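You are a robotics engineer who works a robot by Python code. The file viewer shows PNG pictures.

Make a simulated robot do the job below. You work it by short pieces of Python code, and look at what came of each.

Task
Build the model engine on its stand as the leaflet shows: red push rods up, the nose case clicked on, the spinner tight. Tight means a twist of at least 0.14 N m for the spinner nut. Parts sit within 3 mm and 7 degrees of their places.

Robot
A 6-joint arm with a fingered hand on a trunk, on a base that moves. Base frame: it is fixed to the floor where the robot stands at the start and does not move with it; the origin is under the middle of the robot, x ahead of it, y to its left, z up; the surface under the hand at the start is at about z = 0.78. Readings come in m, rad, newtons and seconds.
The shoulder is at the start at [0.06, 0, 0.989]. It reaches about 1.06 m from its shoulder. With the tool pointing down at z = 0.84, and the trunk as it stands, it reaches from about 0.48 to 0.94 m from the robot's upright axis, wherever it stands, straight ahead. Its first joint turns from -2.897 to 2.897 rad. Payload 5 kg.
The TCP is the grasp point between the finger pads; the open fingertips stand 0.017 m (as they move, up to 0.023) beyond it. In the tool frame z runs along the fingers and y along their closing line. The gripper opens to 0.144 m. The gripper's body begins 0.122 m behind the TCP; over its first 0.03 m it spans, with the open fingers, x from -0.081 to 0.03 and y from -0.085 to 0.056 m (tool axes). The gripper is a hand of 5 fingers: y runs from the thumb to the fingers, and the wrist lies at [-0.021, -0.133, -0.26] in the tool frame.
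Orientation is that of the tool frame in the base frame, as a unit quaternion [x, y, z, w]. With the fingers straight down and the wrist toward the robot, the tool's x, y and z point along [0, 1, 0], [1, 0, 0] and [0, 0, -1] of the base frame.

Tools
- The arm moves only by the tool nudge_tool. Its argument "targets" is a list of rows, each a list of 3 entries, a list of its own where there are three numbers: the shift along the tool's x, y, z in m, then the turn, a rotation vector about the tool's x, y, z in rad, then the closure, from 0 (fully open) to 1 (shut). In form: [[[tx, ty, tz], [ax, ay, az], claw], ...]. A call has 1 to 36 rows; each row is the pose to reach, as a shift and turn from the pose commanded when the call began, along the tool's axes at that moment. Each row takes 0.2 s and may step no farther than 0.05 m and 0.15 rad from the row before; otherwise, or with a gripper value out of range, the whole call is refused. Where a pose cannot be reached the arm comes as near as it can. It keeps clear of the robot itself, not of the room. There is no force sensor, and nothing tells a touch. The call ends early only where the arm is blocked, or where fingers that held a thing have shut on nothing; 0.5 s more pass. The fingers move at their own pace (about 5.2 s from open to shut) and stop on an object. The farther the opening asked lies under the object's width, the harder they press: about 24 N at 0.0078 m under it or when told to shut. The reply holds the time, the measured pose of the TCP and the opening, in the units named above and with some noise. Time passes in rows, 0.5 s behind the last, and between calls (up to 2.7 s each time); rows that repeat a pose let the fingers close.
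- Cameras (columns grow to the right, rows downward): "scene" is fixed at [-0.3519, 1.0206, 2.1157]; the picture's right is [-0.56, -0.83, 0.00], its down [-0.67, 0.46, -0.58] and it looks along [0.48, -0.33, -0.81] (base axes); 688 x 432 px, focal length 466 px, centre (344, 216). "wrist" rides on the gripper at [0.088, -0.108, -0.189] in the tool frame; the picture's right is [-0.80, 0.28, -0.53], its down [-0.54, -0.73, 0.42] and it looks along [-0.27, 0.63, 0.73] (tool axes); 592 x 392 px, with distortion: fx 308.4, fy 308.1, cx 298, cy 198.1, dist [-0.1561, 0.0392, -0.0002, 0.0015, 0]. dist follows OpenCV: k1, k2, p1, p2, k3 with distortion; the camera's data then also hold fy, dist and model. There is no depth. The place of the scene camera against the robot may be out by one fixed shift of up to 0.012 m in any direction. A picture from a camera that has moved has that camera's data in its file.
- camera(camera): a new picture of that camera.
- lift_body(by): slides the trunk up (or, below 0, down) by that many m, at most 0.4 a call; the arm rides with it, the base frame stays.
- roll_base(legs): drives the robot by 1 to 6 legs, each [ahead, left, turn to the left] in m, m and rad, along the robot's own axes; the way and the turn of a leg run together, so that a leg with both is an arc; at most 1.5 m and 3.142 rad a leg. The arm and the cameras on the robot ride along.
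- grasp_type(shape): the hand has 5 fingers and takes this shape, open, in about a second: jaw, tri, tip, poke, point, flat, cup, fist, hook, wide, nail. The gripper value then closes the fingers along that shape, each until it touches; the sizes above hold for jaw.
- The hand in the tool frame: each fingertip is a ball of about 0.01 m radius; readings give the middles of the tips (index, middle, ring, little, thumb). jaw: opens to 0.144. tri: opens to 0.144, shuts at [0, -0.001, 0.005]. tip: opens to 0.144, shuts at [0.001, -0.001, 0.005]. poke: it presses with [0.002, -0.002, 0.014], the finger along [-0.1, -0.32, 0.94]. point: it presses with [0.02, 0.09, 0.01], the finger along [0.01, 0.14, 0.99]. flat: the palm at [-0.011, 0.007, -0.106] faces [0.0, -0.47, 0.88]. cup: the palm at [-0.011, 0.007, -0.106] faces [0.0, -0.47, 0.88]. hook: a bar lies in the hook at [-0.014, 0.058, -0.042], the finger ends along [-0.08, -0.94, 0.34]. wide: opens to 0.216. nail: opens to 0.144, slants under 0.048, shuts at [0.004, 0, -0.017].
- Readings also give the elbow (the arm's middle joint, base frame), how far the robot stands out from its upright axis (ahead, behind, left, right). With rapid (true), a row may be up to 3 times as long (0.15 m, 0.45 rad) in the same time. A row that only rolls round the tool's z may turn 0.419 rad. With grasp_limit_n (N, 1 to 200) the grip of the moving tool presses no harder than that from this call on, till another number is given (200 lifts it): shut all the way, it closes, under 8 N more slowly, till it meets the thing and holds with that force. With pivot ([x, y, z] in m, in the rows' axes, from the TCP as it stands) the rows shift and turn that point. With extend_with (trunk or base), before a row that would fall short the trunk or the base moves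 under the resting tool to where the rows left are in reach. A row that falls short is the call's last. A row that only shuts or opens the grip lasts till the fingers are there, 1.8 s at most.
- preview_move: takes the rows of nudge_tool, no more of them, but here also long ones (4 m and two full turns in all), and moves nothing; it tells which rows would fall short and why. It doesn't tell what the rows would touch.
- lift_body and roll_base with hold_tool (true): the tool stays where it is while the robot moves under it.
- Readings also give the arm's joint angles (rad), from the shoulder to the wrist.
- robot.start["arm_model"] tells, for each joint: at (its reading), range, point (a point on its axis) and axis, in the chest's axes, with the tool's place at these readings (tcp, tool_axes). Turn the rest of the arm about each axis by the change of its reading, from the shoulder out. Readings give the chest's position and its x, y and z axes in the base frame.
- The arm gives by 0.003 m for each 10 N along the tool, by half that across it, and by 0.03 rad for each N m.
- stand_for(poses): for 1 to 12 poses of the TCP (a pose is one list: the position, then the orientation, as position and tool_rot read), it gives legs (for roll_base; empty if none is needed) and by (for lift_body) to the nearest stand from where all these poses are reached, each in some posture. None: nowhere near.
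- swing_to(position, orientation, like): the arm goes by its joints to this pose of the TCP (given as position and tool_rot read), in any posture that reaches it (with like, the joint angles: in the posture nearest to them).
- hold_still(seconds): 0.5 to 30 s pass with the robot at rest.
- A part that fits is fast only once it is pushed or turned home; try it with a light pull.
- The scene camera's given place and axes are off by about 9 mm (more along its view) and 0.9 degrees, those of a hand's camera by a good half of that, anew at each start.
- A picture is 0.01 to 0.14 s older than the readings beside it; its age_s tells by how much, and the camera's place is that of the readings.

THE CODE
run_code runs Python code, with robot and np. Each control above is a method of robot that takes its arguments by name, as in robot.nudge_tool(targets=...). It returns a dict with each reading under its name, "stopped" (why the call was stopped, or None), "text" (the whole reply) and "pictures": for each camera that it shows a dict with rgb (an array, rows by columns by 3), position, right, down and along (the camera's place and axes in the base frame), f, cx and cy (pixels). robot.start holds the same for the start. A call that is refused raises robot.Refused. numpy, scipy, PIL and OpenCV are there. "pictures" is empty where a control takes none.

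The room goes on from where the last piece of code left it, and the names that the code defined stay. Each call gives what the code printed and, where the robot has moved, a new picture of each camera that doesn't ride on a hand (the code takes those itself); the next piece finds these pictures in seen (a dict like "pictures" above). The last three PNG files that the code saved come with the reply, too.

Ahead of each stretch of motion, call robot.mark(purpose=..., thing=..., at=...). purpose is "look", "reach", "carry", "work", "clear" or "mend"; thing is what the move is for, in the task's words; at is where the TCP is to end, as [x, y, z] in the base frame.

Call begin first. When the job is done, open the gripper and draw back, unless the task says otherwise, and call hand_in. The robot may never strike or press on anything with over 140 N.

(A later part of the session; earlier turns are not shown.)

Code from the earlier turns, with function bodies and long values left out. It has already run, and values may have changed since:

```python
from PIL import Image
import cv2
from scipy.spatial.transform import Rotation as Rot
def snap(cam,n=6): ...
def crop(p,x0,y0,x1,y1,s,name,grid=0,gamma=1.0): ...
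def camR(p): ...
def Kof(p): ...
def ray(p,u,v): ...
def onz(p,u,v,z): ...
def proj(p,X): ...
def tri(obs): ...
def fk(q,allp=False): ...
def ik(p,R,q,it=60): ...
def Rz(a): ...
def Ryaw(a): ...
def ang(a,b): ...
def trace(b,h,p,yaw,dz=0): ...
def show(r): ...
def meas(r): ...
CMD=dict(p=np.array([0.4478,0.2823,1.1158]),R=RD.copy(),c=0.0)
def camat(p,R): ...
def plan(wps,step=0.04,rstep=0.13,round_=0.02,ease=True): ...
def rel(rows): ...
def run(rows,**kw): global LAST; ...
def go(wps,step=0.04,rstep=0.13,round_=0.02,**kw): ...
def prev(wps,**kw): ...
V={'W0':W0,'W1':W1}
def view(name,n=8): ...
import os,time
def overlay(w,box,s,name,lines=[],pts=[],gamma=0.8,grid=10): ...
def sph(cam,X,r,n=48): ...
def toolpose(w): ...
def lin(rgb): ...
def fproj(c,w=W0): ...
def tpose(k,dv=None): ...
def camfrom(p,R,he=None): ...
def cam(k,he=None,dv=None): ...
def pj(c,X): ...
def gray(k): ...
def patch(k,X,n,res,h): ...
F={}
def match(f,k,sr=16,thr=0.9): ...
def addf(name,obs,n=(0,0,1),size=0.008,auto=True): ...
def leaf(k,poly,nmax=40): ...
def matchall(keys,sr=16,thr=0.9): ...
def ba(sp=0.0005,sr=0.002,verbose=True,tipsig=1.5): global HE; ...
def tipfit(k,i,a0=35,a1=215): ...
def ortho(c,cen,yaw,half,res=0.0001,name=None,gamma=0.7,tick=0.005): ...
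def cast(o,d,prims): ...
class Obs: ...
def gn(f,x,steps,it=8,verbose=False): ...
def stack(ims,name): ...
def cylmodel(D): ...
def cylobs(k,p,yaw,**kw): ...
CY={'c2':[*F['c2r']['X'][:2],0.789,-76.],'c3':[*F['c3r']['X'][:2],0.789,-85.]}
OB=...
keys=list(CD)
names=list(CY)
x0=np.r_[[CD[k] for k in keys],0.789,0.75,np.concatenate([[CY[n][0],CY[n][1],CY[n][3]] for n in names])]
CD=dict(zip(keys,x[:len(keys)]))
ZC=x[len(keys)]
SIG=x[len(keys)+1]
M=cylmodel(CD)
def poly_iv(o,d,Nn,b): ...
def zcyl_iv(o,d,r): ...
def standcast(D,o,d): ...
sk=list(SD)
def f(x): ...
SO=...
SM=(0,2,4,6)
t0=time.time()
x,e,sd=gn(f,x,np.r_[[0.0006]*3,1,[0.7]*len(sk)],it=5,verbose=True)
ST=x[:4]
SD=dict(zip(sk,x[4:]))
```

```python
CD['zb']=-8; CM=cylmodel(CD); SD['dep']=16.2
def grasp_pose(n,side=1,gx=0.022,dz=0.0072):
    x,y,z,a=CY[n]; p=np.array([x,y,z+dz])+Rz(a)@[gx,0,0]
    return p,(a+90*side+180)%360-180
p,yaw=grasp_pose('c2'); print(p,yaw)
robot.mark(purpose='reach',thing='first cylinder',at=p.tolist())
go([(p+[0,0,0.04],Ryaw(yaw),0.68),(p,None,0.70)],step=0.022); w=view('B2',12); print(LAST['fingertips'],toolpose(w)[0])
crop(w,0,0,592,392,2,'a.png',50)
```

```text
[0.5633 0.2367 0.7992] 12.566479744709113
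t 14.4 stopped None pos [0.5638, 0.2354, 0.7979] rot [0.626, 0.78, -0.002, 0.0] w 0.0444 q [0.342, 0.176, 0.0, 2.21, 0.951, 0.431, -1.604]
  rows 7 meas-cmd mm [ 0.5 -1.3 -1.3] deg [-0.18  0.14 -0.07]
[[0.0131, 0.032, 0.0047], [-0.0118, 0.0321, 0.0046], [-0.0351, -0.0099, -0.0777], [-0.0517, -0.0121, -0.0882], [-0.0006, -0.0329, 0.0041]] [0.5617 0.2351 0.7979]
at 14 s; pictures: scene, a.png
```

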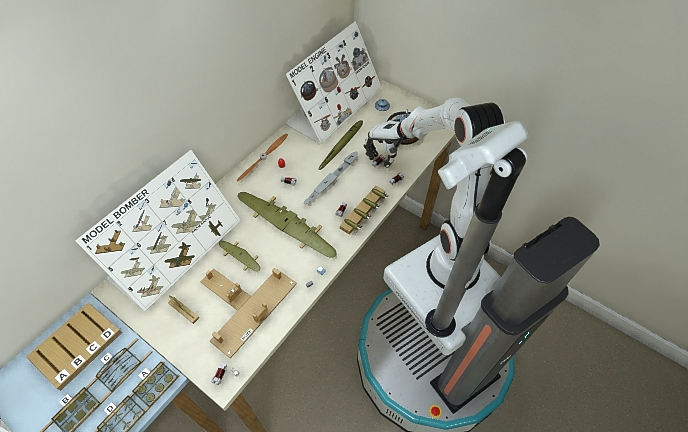

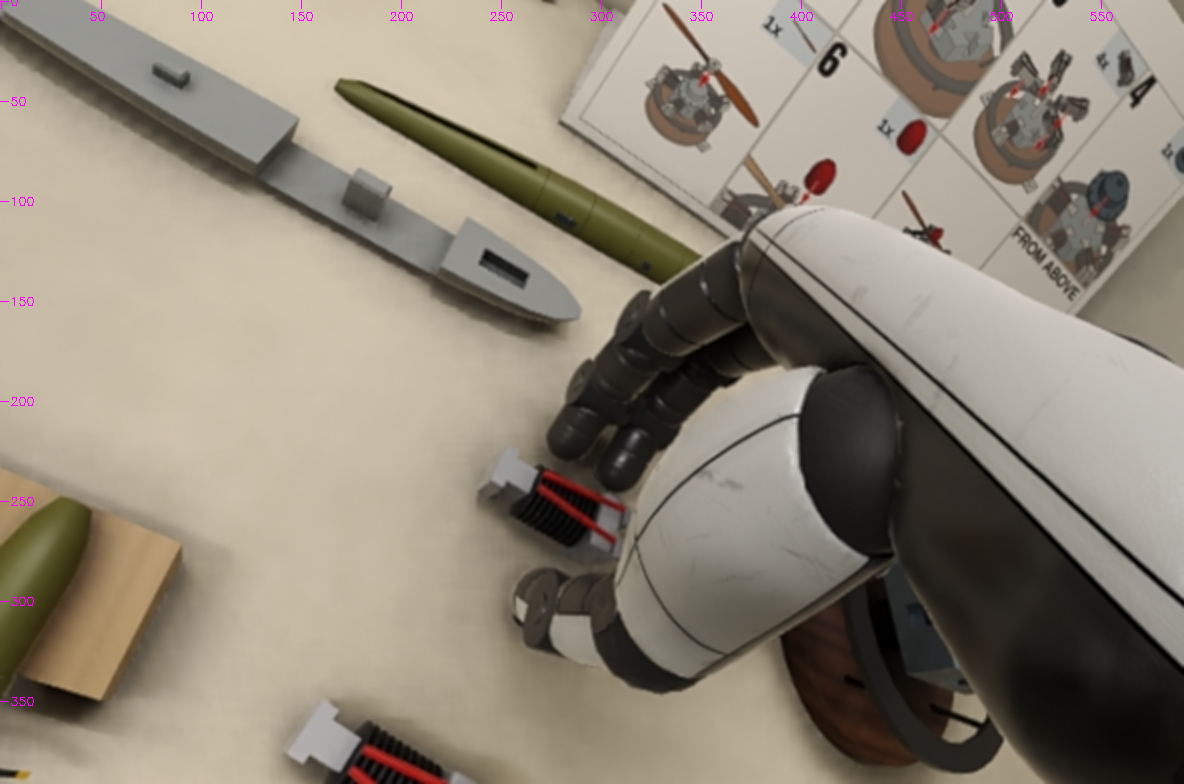

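```python
HANDPOLY=np.array([(250,290),(272,278),(303,278),(314,240),(300,250),(295,232),(270,228),(270,210),(288,176),(316,142),(366,115),(385,100),(420,99),(592,176),(592,392),(505,392),(440,295),(345,350),(318,352),(255,335)])
def inhand(uv,m=6): return cv2.pointPolygonTest(HANDPOLY.astype(np.float32),(float(uv[0]),float(uv[1])),True)>-m
def addview(k,sr=10,thr=0.92):
    n=0
    for f in F.values():
        if f['auto'] and len(f['obs'])>1 or f['auto'] and f['n'][2]<0.9:
            m=match(f,k,sr,thr)
            if m is not None and not inhand(m): f['obs'][k]=m; n+=1
    return n
print(addview('B2')); ba(tipsig=2)
THUMB=[(250,290),(268,278),(303,278),(312,250),(330,220),(400,220),(400,350),(255,335)]
def fitcyl(k,p,R,dof='xyz',excl=None,it=8,prior=None,pic=None,tool=True):
    """pose of a cylinder in the tool frame"""
    tc=camfrom(np.zeros(3),np.eye(3)); tips=V[k]['r']['fingertips']
    o=cylobs(k,p,R,excl=[THUMB] if excl is None else excl,camf=lambda:tc,bgs=14,pad=1)
    def mk(x):
        pp=p+x[:3]; RR=cv2.Rodrigues(np.radians(x[3:6]))[0]@R
        M=list(CM)
        for j,i in enumerate((0,1)):
            a=RR.T@(np.array(tips[i])+np.r_[x[6+2*j:8+2*j],0]-pp)*1000; b=a+RR.T@np.array([0,0.5,-0.87])*25
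            M.append(('cyl',a,b,9.6,20+j,20+j)); M.append(('sph',a,9.7,20+j))
        return pp,RR,M
    def f(x):
        return np.r_[o.res(*mk(x),SIG),x[6:]*20,[] if prior is None else 0.08*x[:6]/np.array(prior)]
    x,e,sd=gn(f,np.zeros(10),[0.0004]*3+[1.2]*3+[0.0005]*4,it)
    if pic: stack([o.pic(*mk(x),5,sig=SIG)],pic)
    pp,RR,_=mk(x); print('cyl in tool mm',pp*1000,'axis',RR[:,0],'up',RR[:,2],'e',round(e,4),'sd',np.round(sd[:3]*1000,2),np.round(sd[3:6],2))
    return pp,RR
_cast=cast
def cast(o,d,prims):
    lab,best=_cast(o,d,[p for p in prims if p[0]!='sph'])
    for p in prims:
        if p[0]=='sph':
            oc=np.float32(p[1])-o; b=d@oc; D=p[2]**2-(np.cross(d,oc)**2).sum(1); t=b-np.sqrt(np.maximum(D,0)); m=(D>0)&(t<best); best[m]=t[m]; lab[m]=p[3]
    return lab,best
tp,tR=tpose('B2'); pc=tR.T@(np.array(CY['c2'][:3])-tp); Rc=tR.T@Rz(CY['c2'][3]); print(pc,Rc[:,0],Rc[:,2])
pc,Rc=fitcyl('B2',pc,Rc,pic='a.png')
crop(V['B2'],130,200,340,392,6,'b.png',10,0.7);
```

```text
40
HE mm [-5.2588 -0.8988 -2.9444] deg [ 0.4419 -0.1234  0.3369] sd [1.1017 1.3905 1.8224 1.9166 2.1611 2.8668]
A1 60 med err 0.05 dv [0.04 0.19 0.21] [-0.064 -0.115 -0.036]
B1 54 med err 0.05 dv [ 0.12 -0.54 -0.34] [-0.037  0.044  0.001]
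B2 40 med err 0.04 dv [0.26 0.52 0.21] [0.113 0.037 0.079]
W0 55 med err 0.05 dv [-0.25 -0.13 -0.05] [-0.036  0.095 -0.105]
W1 58 med err 0.04 dv [-0.17 -0.04 -0.04] [-0.003  0.045  0.026]
[0.0228 0.0014 0.006 ] [-1.      0.0011  0.0008] [-0.0008 -0.001  -1.    ]
cyl in tool mm [22.024   0.6689  6.3064] axis [-1.      0.0046 -0.0023] up [ 0.0023  0.0011 -1.    ] e 0.0202 sd [0.09 0.13 0.2 ] [0.25 0.25 0.16]
at 14 s; pictures: a.png, b.png
```

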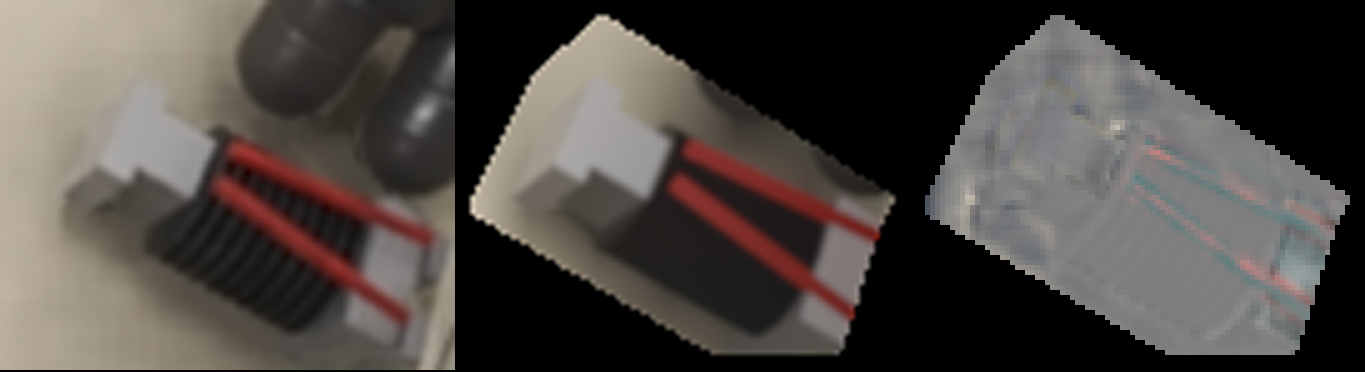

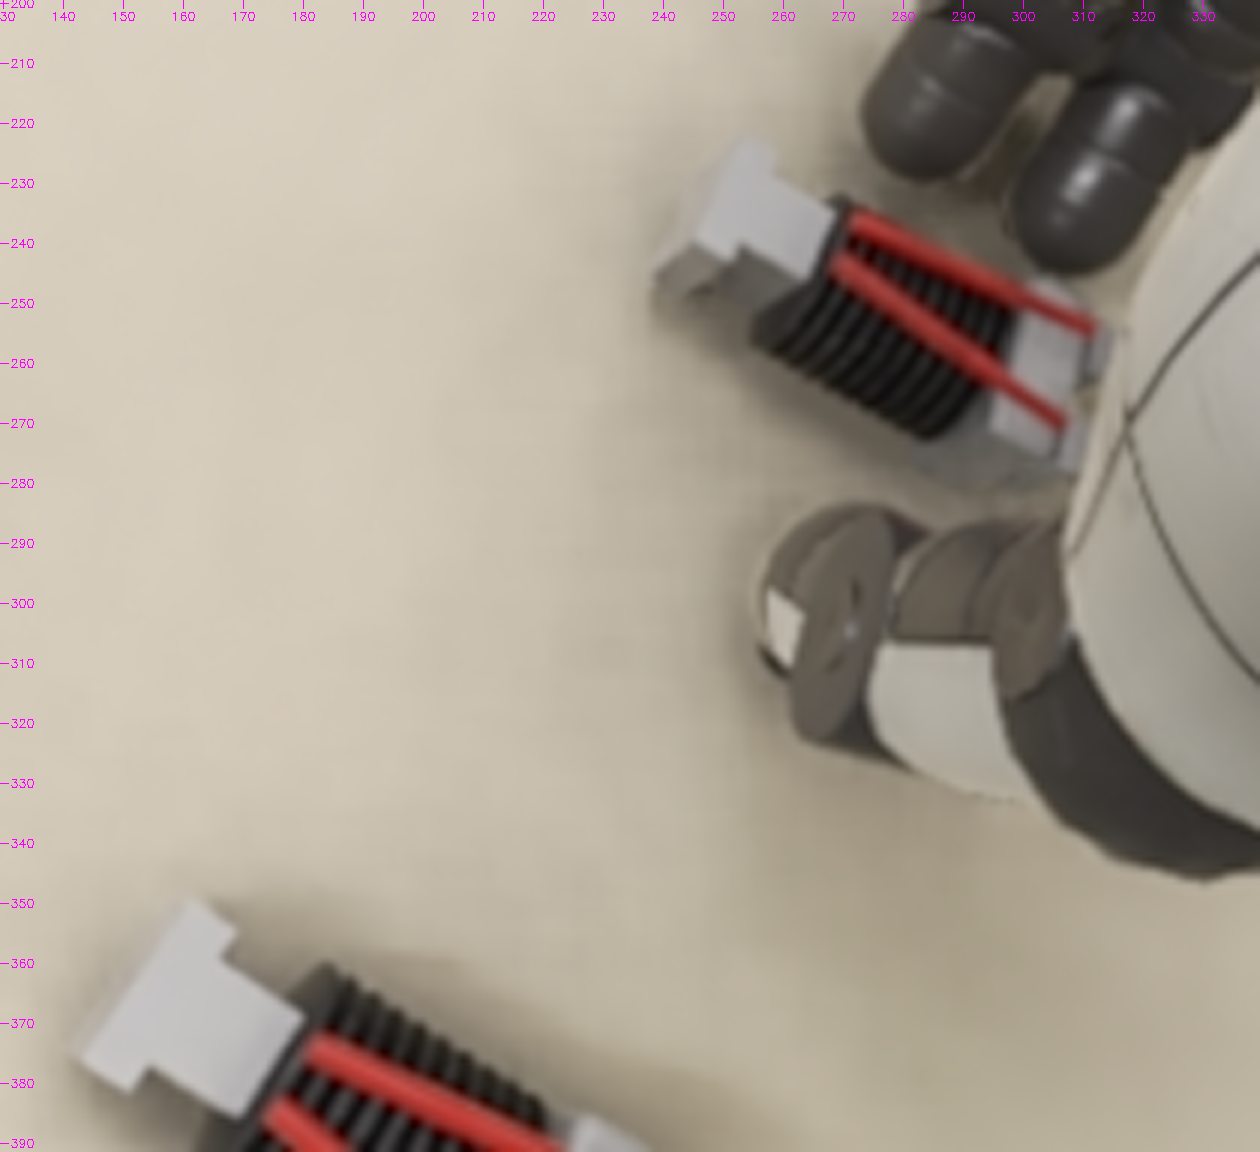

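```python
def grip(c,**kw): return run([(CMD['p'],CMD['R'],c)],**kw)
grip(1.0,grasp_limit_n=12); w=view('B3',12); print(LAST['text'])
crop(w,200,170,360,330,7,'b.png',10,0.7);
```

```text
t 16.3 stopped None pos [0.5639, 0.2353, 0.7981] rot [0.626, 0.78, -0.002, 0.0] w 0.0203 q [0.342, 0.175, 0.0, 2.21, 0.951, 0.431, -1.604]
  rows 1 meas-cmd mm [ 0.6 -1.4 -1.1] deg [-0.18  0.14 -0.07]
time_s: 16.3
position: [0.5639, 0.2353, 0.7981]
tool_rot: [0.626, 0.78, -0.002, 0.0]
gripper_width: 0.0203
shape: tri
fingertips: [[0.0117, 0.0199, 0.0051], [-0.0127, 0.0193, 0.0055], [-0.0352, -0.0096, -0.0853], [-0.0513, -0.0109, -0.0935], [0.0002, -0.019, 0.0036]]
joint angles: [0.342, 0.175, 0.0, 2.21, 0.951, 0.431, -1.604]
elbow: [0.1466, 0.2899, 1.3285]
joints allow a turn about the tool's z of: [0.175, -1.745]
trunk travel left (down, up): [-0.398, 0.192]
robot x, y, heading: [-0.0128, 0.3227, 0.001]
stands out: [0.653, 0.319, 0.319, 0.319]
chest position: [-0.0095, 0.3238, 0.9884]
chest axes: [[1.0, 0.0008, -0.0008], [-0.0008, 1.0, -0.0001], [0.0008, 0.0001, 1.0]]
at 16 s; pictures: scene, b.png
```

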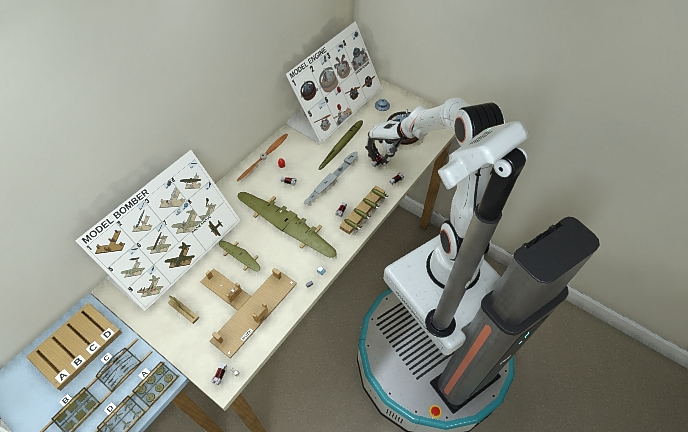

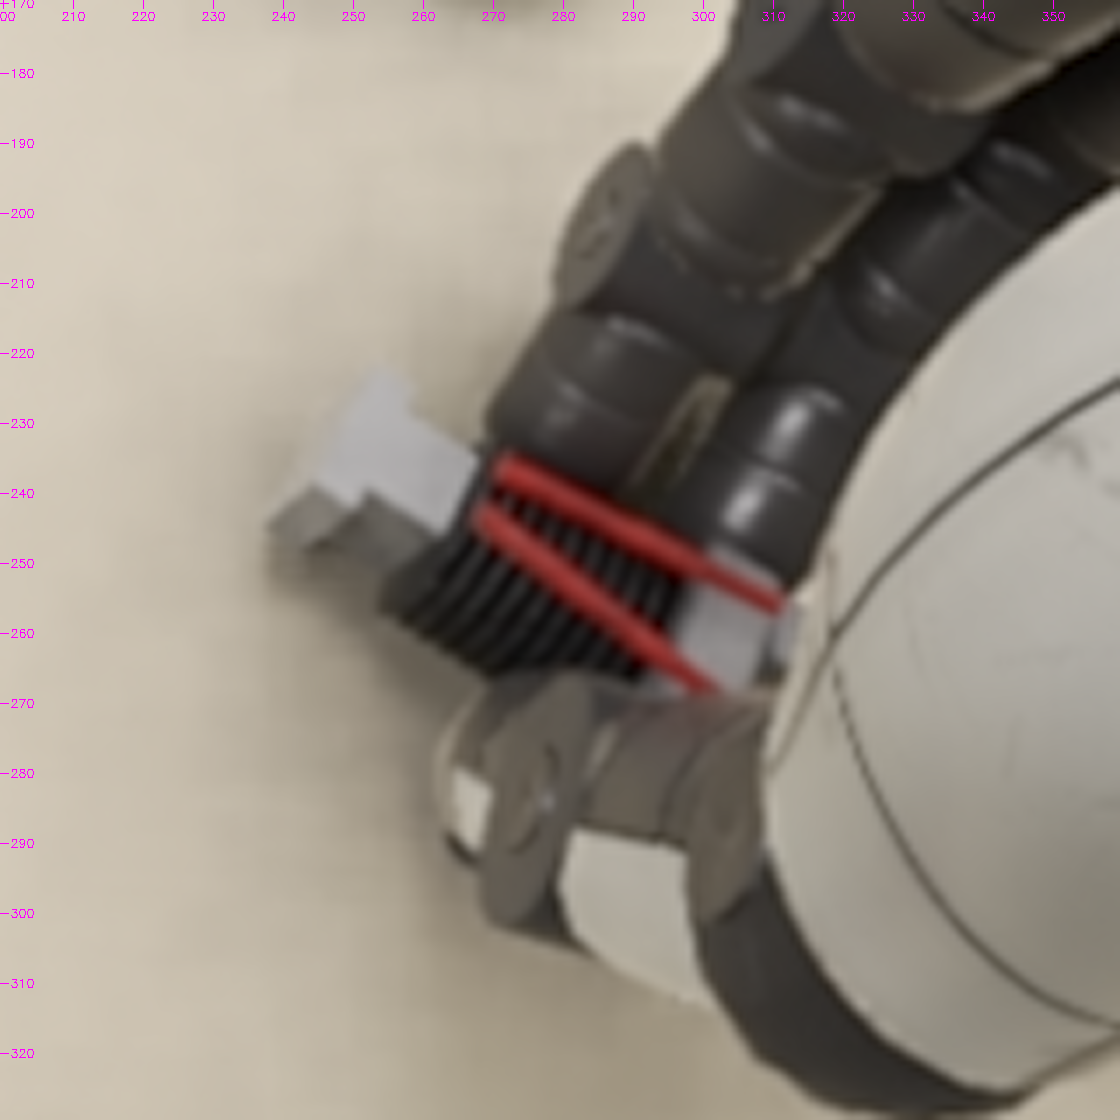

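```python
THUMB=[(258,278),(267,264),(285,262),(308,265),(313,245),(330,220),(400,220),(400,350),(255,335)]
pc,Rc=fitcyl('B3',pc,Rc,pic='a.png')
RO=0.0353
def slotpose(i,h):
    """cylinder pose for slot i with its axis h over the seat"""
    R=Rz(ST[3]+72*i); return ST[:3]+R@[RO,0,-0.008+h],R
def toolfor(P,R,pc,Rc):
    Rt=R@Rc.T; return P-Rt@pc,Rt
def qpath(rows):
    q=np.array(LAST['joint angles']); c=np.array(LAST['chest position']); A=np.array(LAST['chest axes']).T; out=[]
    for p,R,_ in rows:
        q,e=ik(A.T@(p-c),A.T@R,q); out.append(np.r_[q,e])
    return np.array(out)
p,R=toolfor(*slotpose(0,0.024),pc,Rc); print(p)
wps=[(CMD['p']+[0,0,0.05],None,1),([0.568,0.19,0.925],Ryaw(-10),1),([p[0],p[1],0.925],R,1),(p,R,1)]
rows=plan(wps,step=0.03); print(np.round(qpath(rows),2))
robot.mark(purpose='carry',thing='first cylinder',at=(p-[0,0,0.024]).tolist())
run(rows); w=view('C1',12); print(LAST['fingertips'])
crop(w,0,0,592,392,2,'b.png',50);
```

```text
cyl in tool mm [22.1052  0.7715  7.4464] axis [-0.9985 -0.0459 -0.0296] up [ 0.0285  0.0244 -0.9993] e 0.0211 sd [0.1  0.15 0.22] [0.32 0.33 0.22]
[0.5848 0.0407 0.8683]
[[ 0.34  0.15  0.    2.2   0.89  0.45 -1.54  0.  ]
 [ 0.34  0.12  0.    2.19  0.78  0.48 -1.45  0.  ]
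 [ 0.34  0.07  0.    2.17  0.65  0.51 -1.29  0.  ]
 [ 0.34  0.02  0.    2.16  0.48  0.49 -1.01  0.  ]
 [ 0.33 -0.02  0.    2.13  0.27  0.49 -0.71  0.  ]
 [ 0.33 -0.04  0.    2.11  0.08  0.51 -0.43  0.  ]
 [ 0.33 -0.03  0.    2.1  -0.09  0.5  -0.18  0.  ]
 [ 0.33 -0.02  0.    2.08 -0.26  0.5   0.08  0.  ]
 [ 0.33 -0.    0.    2.06 -0.43  0.52  0.32  0.  ]
 [ 0.34  0.02  0.    2.04 -0.58  0.56  0.53  0.  ]
 [ 0.34  0.05  0.    2.01 -0.71  0.62  0.71  0.  ]
 [ 0.34  0.09  0.    1.97 -0.81  0.69  0.85  0.  ]
 [ 0.34  0.13  0.    1.92 -0.88  0.77  0.97  0.  ]
 [ 0.34  0.17  0.    1.88 -0.95  0.84  1.09  0.  ]
 [ 0.35  0.2   0.    1.9  -0.98  0.8   1.15  0.  ]
 [ 0.35  0.23  0.    1.92 -1.01  0.76  1.22  0.  ]
 [ 0.35  0.24  0.    1.93 -1.03  0.74  1.25  0.  ]]
t 20.1 stopped None pos [0.5875, 0.0395, 0.8665] rot [0.98, 0.197, 0.015, 0.008] w 0.0199 q [0.351, 0.246, 0.0, 1.923, -1.019, 0.744, 1.239]
  rows 17 meas-cmd mm [ 2.7 -1.2 -1.8] deg [0.1  0.18 0.01]
[[0.0117, 0.0199, 0.0051], [-0.0128, 0.0198, 0.0043], [-0.0369, -0.0066, -0.093], [-0.0529, -0.0074, -0.0998], [0.0002, -0.019, 0.0036]]
at 20 s; pictures: scene, a.png, b.png
```

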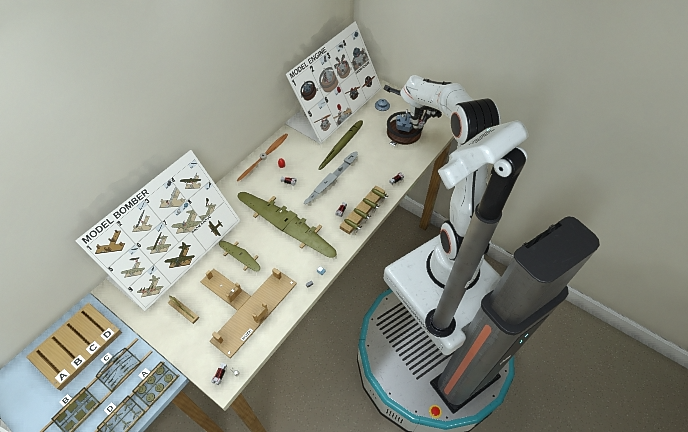

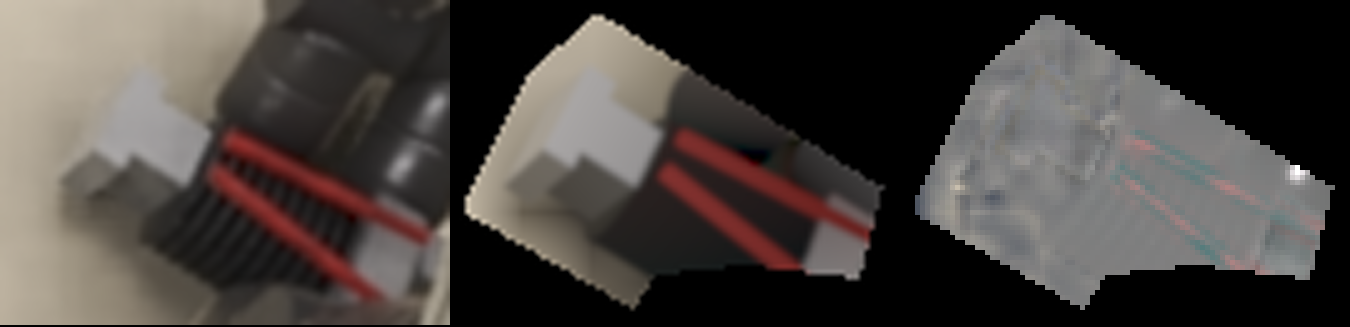

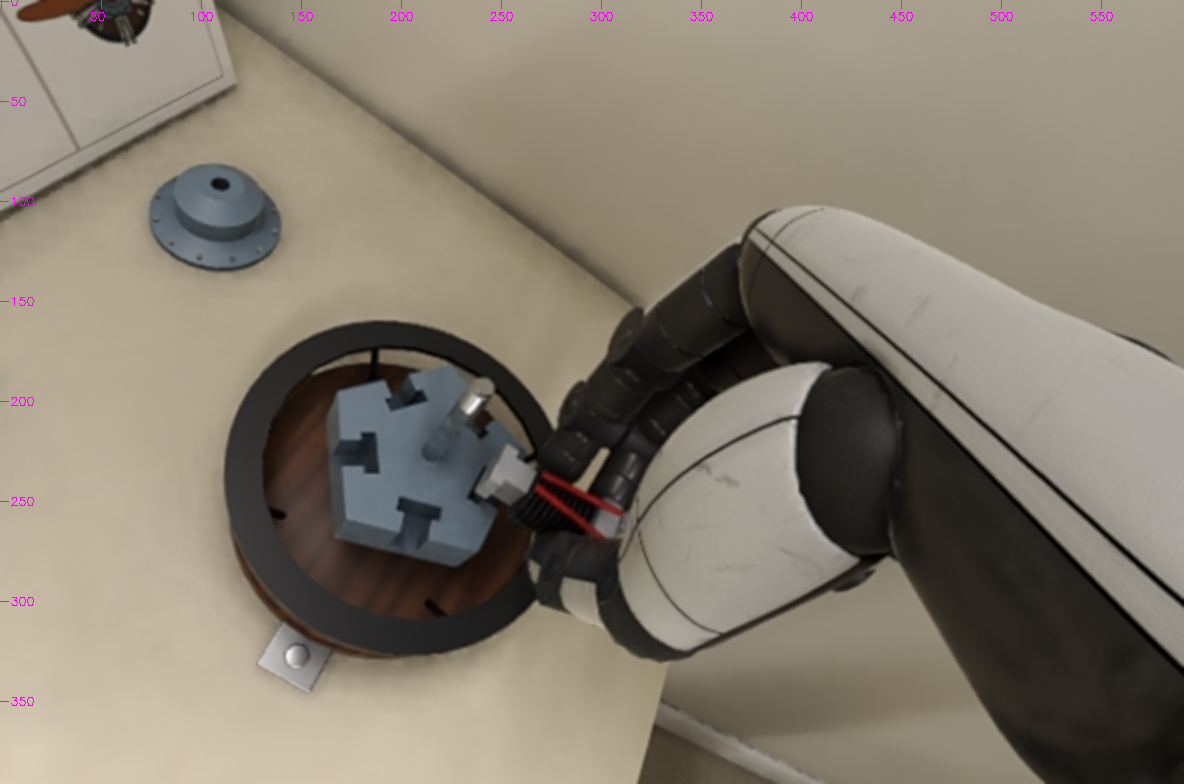

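```python
def rod(v): return cv2.Rodrigues(np.radians(np.array(v,float)))[0]
def fingers(tips,x=np.zeros(4)):
    M=[]
    for j,i in enumerate((0,1)):
        a=(np.array(tips[i])+np.r_[x[2*j:2*j+2],0])*1000
        M.append(('cyl',a,a+np.array([0,0.5,-0.87])*25,9.6,20+j,20+j)); M.append(('sph',a,9.7,20+j))
    return M
def bcast(prims,cen,rad):
    def f(o,d):
        m=np.nonzero((np.cross(d,np.float32(cen)-o)**2).sum(1)<rad*rad)[0]
        lab=np.zeros(len(d),np.int16); best=np.full(len(d),1e9,np.float32); lab[m],best[m]=cast(o,d[m],prims); return lab,best
    return f
def scene(parts,cache=None):
    """parts: (key,p,R,castfn) in the frame of the camera data"""
    def f(o,d):
        lab=np.zeros(len(d),np.int16); best=np.full(len(d),1e9,np.float32)
        for j,(key,p,R,fn) in enumerate(parts):
            kk=(j,key,np.asarray(p).tobytes(),np.asarray(R).tobytes())
            if cache is not None and kk in cache: l,b=cache[kk]
            else:
                l,b=fn(np.float32(R.T@(o-np.asarray(p)*1000)),d@np.float32(R))
                if cache is not None:
                    if len(cache)>60: cache.clear()
                    cache[kk]=(l,b)
            m=b<best; best[m]=b[m]; lab[m]=l[m]+32*j
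        return lab
    return f
CF=bcast(CM,(13,0,0),34); SF=lambda o,d:standcast(SD,o,d); I3=np.eye(3); Z3=np.zeros(3)
HEX=[(258,278),(267,264),(285,262),(308,265),(313,248),(300,243),(272,228),(268,222),(277,195),(300,160),(400,160),(400,380),(290,340),(262,310)]
def fitboth(k,pc,Rc,placed=(),pic='a.png',fitc=True,half=(0.05,0.05,0.012),excl=None,it=6):
    tc=camfrom(Z3,I3); tp,tR=tpose(k); ps=tR.T@(ST[:3]-tp); Rs=tR.T@Rz(ST[3]); tips=V[k]['r']['fingertips']
    sh=pj(tc,ps+Rs@[0,0,0.05]); shx=[sh+[a,b] for a,b in((-14,8),(0,-12),(12,-12),(12,2),(-4,16))]
    ex=[HEX if excl is None else excl,shx]
    o1=Obs(k,ps+Rs@[0,0,-0.01],half,Rs,ss=3,excl=ex,bgs=20,camf=lambda:tc); o2=cylobs(k,pc,Rc,excl=ex,camf=lambda:tc,bgs=14,pad=1); c1={};c2={}
    def mk(x):
        P=ps+x[:3];R=rod(x[3:6])@Rs
        parts=[(0,P,R,SF),(0,pc+x[6:9],rod(x[9:12])@Rc,CF),(0,Z3,I3,bcast(fingers(tips),(0,25,-5),45))]
        for i in placed: parts.append((0,P+R@Rz(72*i)@[RO,0,-0.008],R@Rz(72*i),CF))
        return parts
    x=np.zeros(12); st=[0.0004]*3+[0.6]*3; sd2=np.zeros(6);e2=0
    for rep in range(2):
        x[:6],e1,sd1=gn(lambda y:np.r_[o1.res(Z3,I3,scene(mk(np.r_[y,x[6:]]),c1),SIG,smooth=SM),y[3:]*0.08/0.15],x[:6],st,it)
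        if fitc: x[6:],e2,sd2=gn(lambda y:o2.res(Z3,I3,scene(mk(np.r_[x[:6],y]),c2),SIG,smooth=SM),x[6:],[0.0004]*3+[1.2]*3,it)
        else: break
    pa=mk(x)
    if pic: stack([o1.pic(Z3,I3,scene(pa),3,sig=SIG,smooth=SM),o2.pic(Z3,I3,scene(pa),5,sig=SIG,smooth=SM)],pic)
    print('stand shift',x[:3]*1000,x[3:6],'e',round(e1,4),'sd',sd1[:3]*1000); print('cyl shift',x[6:9]*1000,x[9:],'e',round(e2,4),'sd',sd2[:3]*1000,sd2[3:])
    V[k]['stand']=(pa[0][1],pa[0][2]); V[k]['suv']=pj(tc,pa[0][1]+SP@pa[0][2].T)
    return pa[0][1],pa[0][2],pa[1][1],pa[1][2]
SP=np.array([Rz(72*i+36)@[0.04,0,0] for i in range(5)]+[Rz(120*i)@[0.065,0,-0.02] for i in range(3)])
def relerr(i,ps,Rs,pc,Rc):
    Ri=Rs@Rz(72*i); foot=Ri.T@(pc+Rc@[-0.012,0,-0.008]-ps)*1000-[23.3,0,0]; rv=np.degrees(Rot.from_matrix(Ri.T@Rc).as_rotvec())
    print('foot bottom vs slot mouth (radial, lateral, up) mm',np.round(foot,2),'roll,pitch,yaw',np.round(rv,2)); return foot,rv
t0=time.time(); ps,Rs,pc1,Rc1=fitboth('C1',pc,Rc); relerr(0,ps,Rs,pc1,Rc1); print(time.time()-t0)
crop(V['C1'],150,165,330,300,7,'b.png',10,0.7);
```

```text
stand shift [0.6139 1.3983 0.0598] [ 0.1753 -0.1816  0.0354] e 0.0171 sd [0.0135 0.023  0.0382]
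cyl shift [-0.4076  0.753   0.7955] [-2.883  -0.174   0.1492] e 0.0216 sd [0.0789 0.1205 0.1995] [0.2664 0.2406 0.1717]
foot bottom vs slot mouth (radial, lateral, up) mm [0.13 1.09 5.74] roll,pitch,yaw [ 2.75 -0.08 -0.28]
18.93073272705078
at 20 s; pictures: a.png, b.png
```

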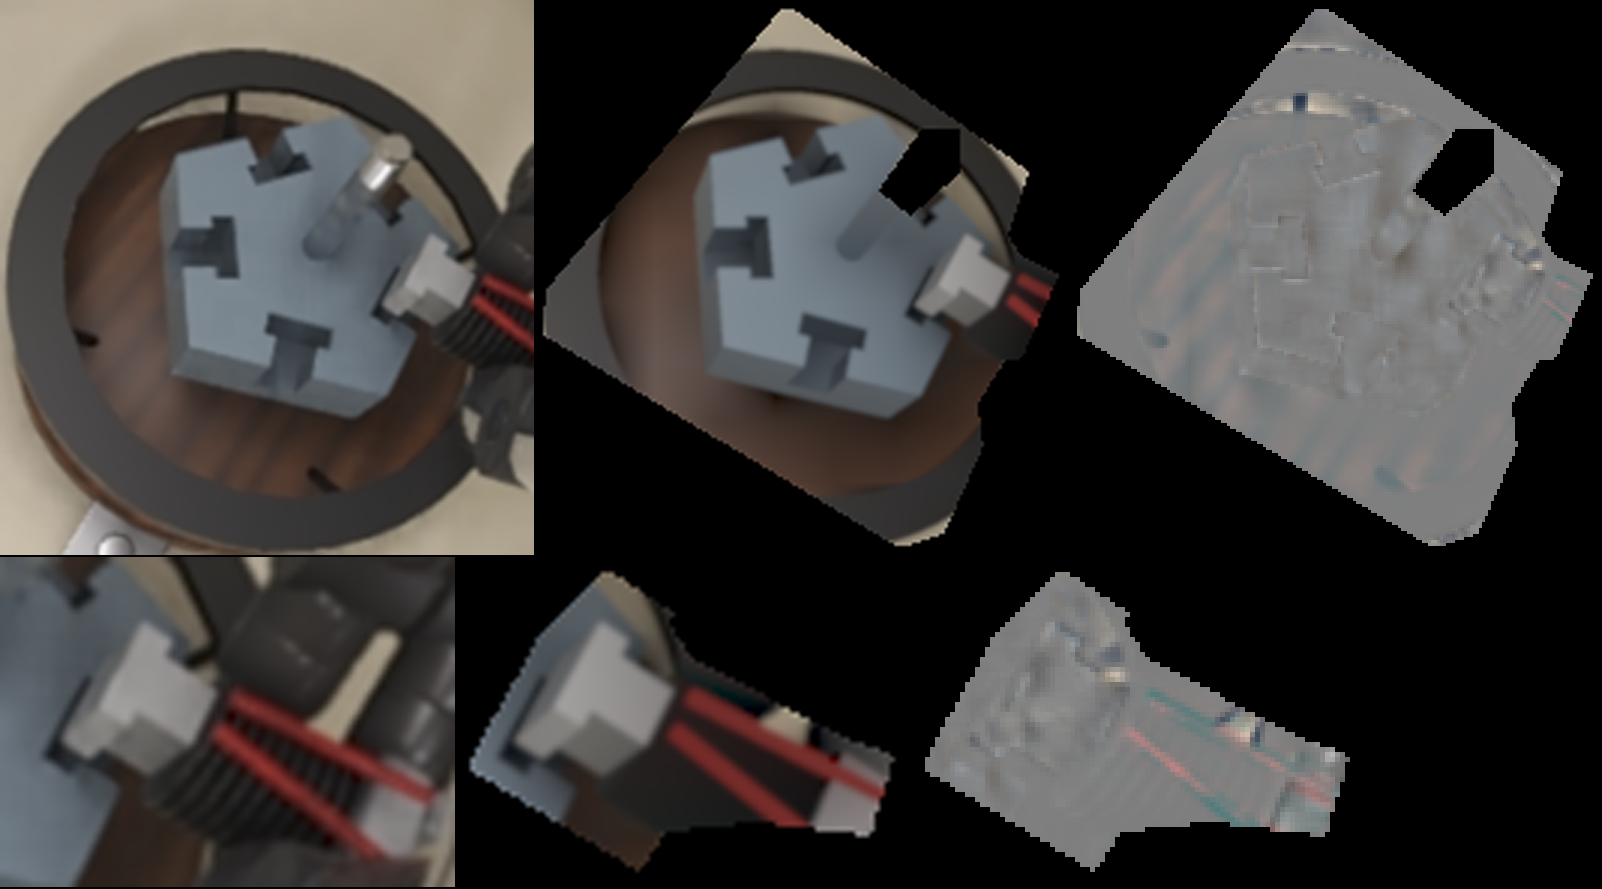

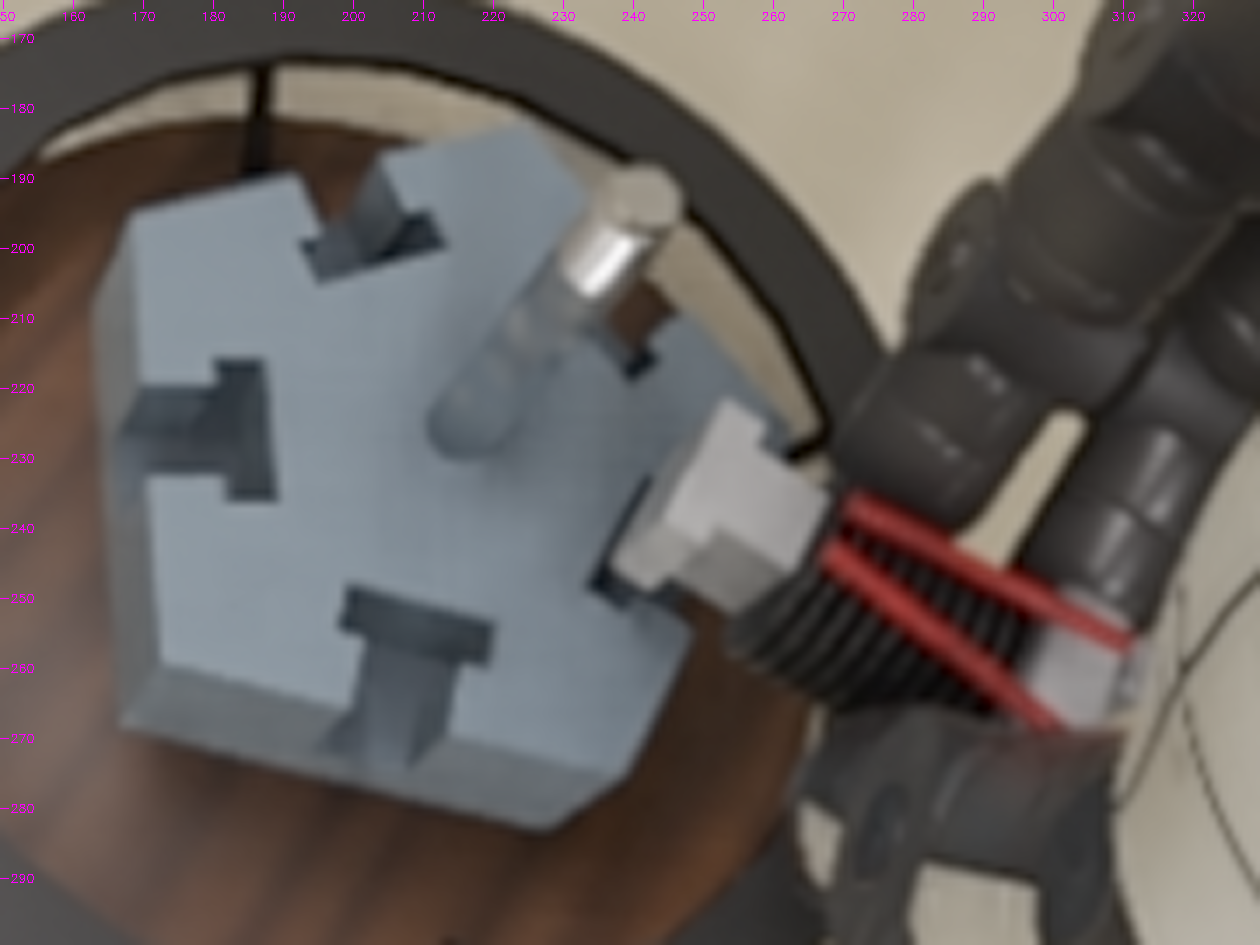

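```python
ims=[crop(V[k],232,215,318,280,8,None,10,0.7) for k in('B2','B3','C1')]
d=np.clip(128+2*(V['C1']['rgb']*np.mean(V['B3']['rgb'][230:240,250:260])/np.mean(V['C1']['rgb'][230:240,250:260])-V['B3']['rgb']),0,255)
ims.append(crop(d,232,215,318,280,8,None,10,1))
Image.fromarray(np.vstack([np.hstack(ims[:2]),np.hstack(ims[2:])])).save('a.png')
# stand pseudo-features
def fitstand(o,k):
    f=lambda x:np.r_[o.res(ST[:3]+x[:3],rod(x[3:])@Rz(ST[3]),lambda a,b:standcast(SD,a,b)[0],SIG,smooth=SM),x[3:]*0.08/0.1]
    x,e,sd=gn(f,np.zeros(6),[0.0005]*3+[0.7]*3,5); print(k,x[:3]*1000,x[3:],e)
    V[k]['suv']=pj(cam(k),ST[:3]+x[:3]+SP@(rod(x[3:])@Rz(ST[3])).T)
for o in SO: fitstand(o,o.k)
for i in range(5): addf('st%d'%i,{k:V[k]['suv'][i] for k in('A1','B1','C1')},auto=False)
for n in('s128','s200','v164','c2r','c2h'): F[n]['auto']=False
print(addview('C1',12,0.9))
crop(V['C1'],65,72,150,142,12,'b.png',10,0.7); crop(V['C1'],120,300,180,355,12,'c.png',10,0.7);
```

```text
A1 [-0.2271 -0.6905  0.2828] [-0.0594 -0.0151  0.0388] 0.020320233733257136
B1 [-0.3886 -0.4112  0.4406] [-0.1211  0.0864  0.0247] 0.019416276566702095
0
at 20 s; pictures: a.png, b.png, c.png
```

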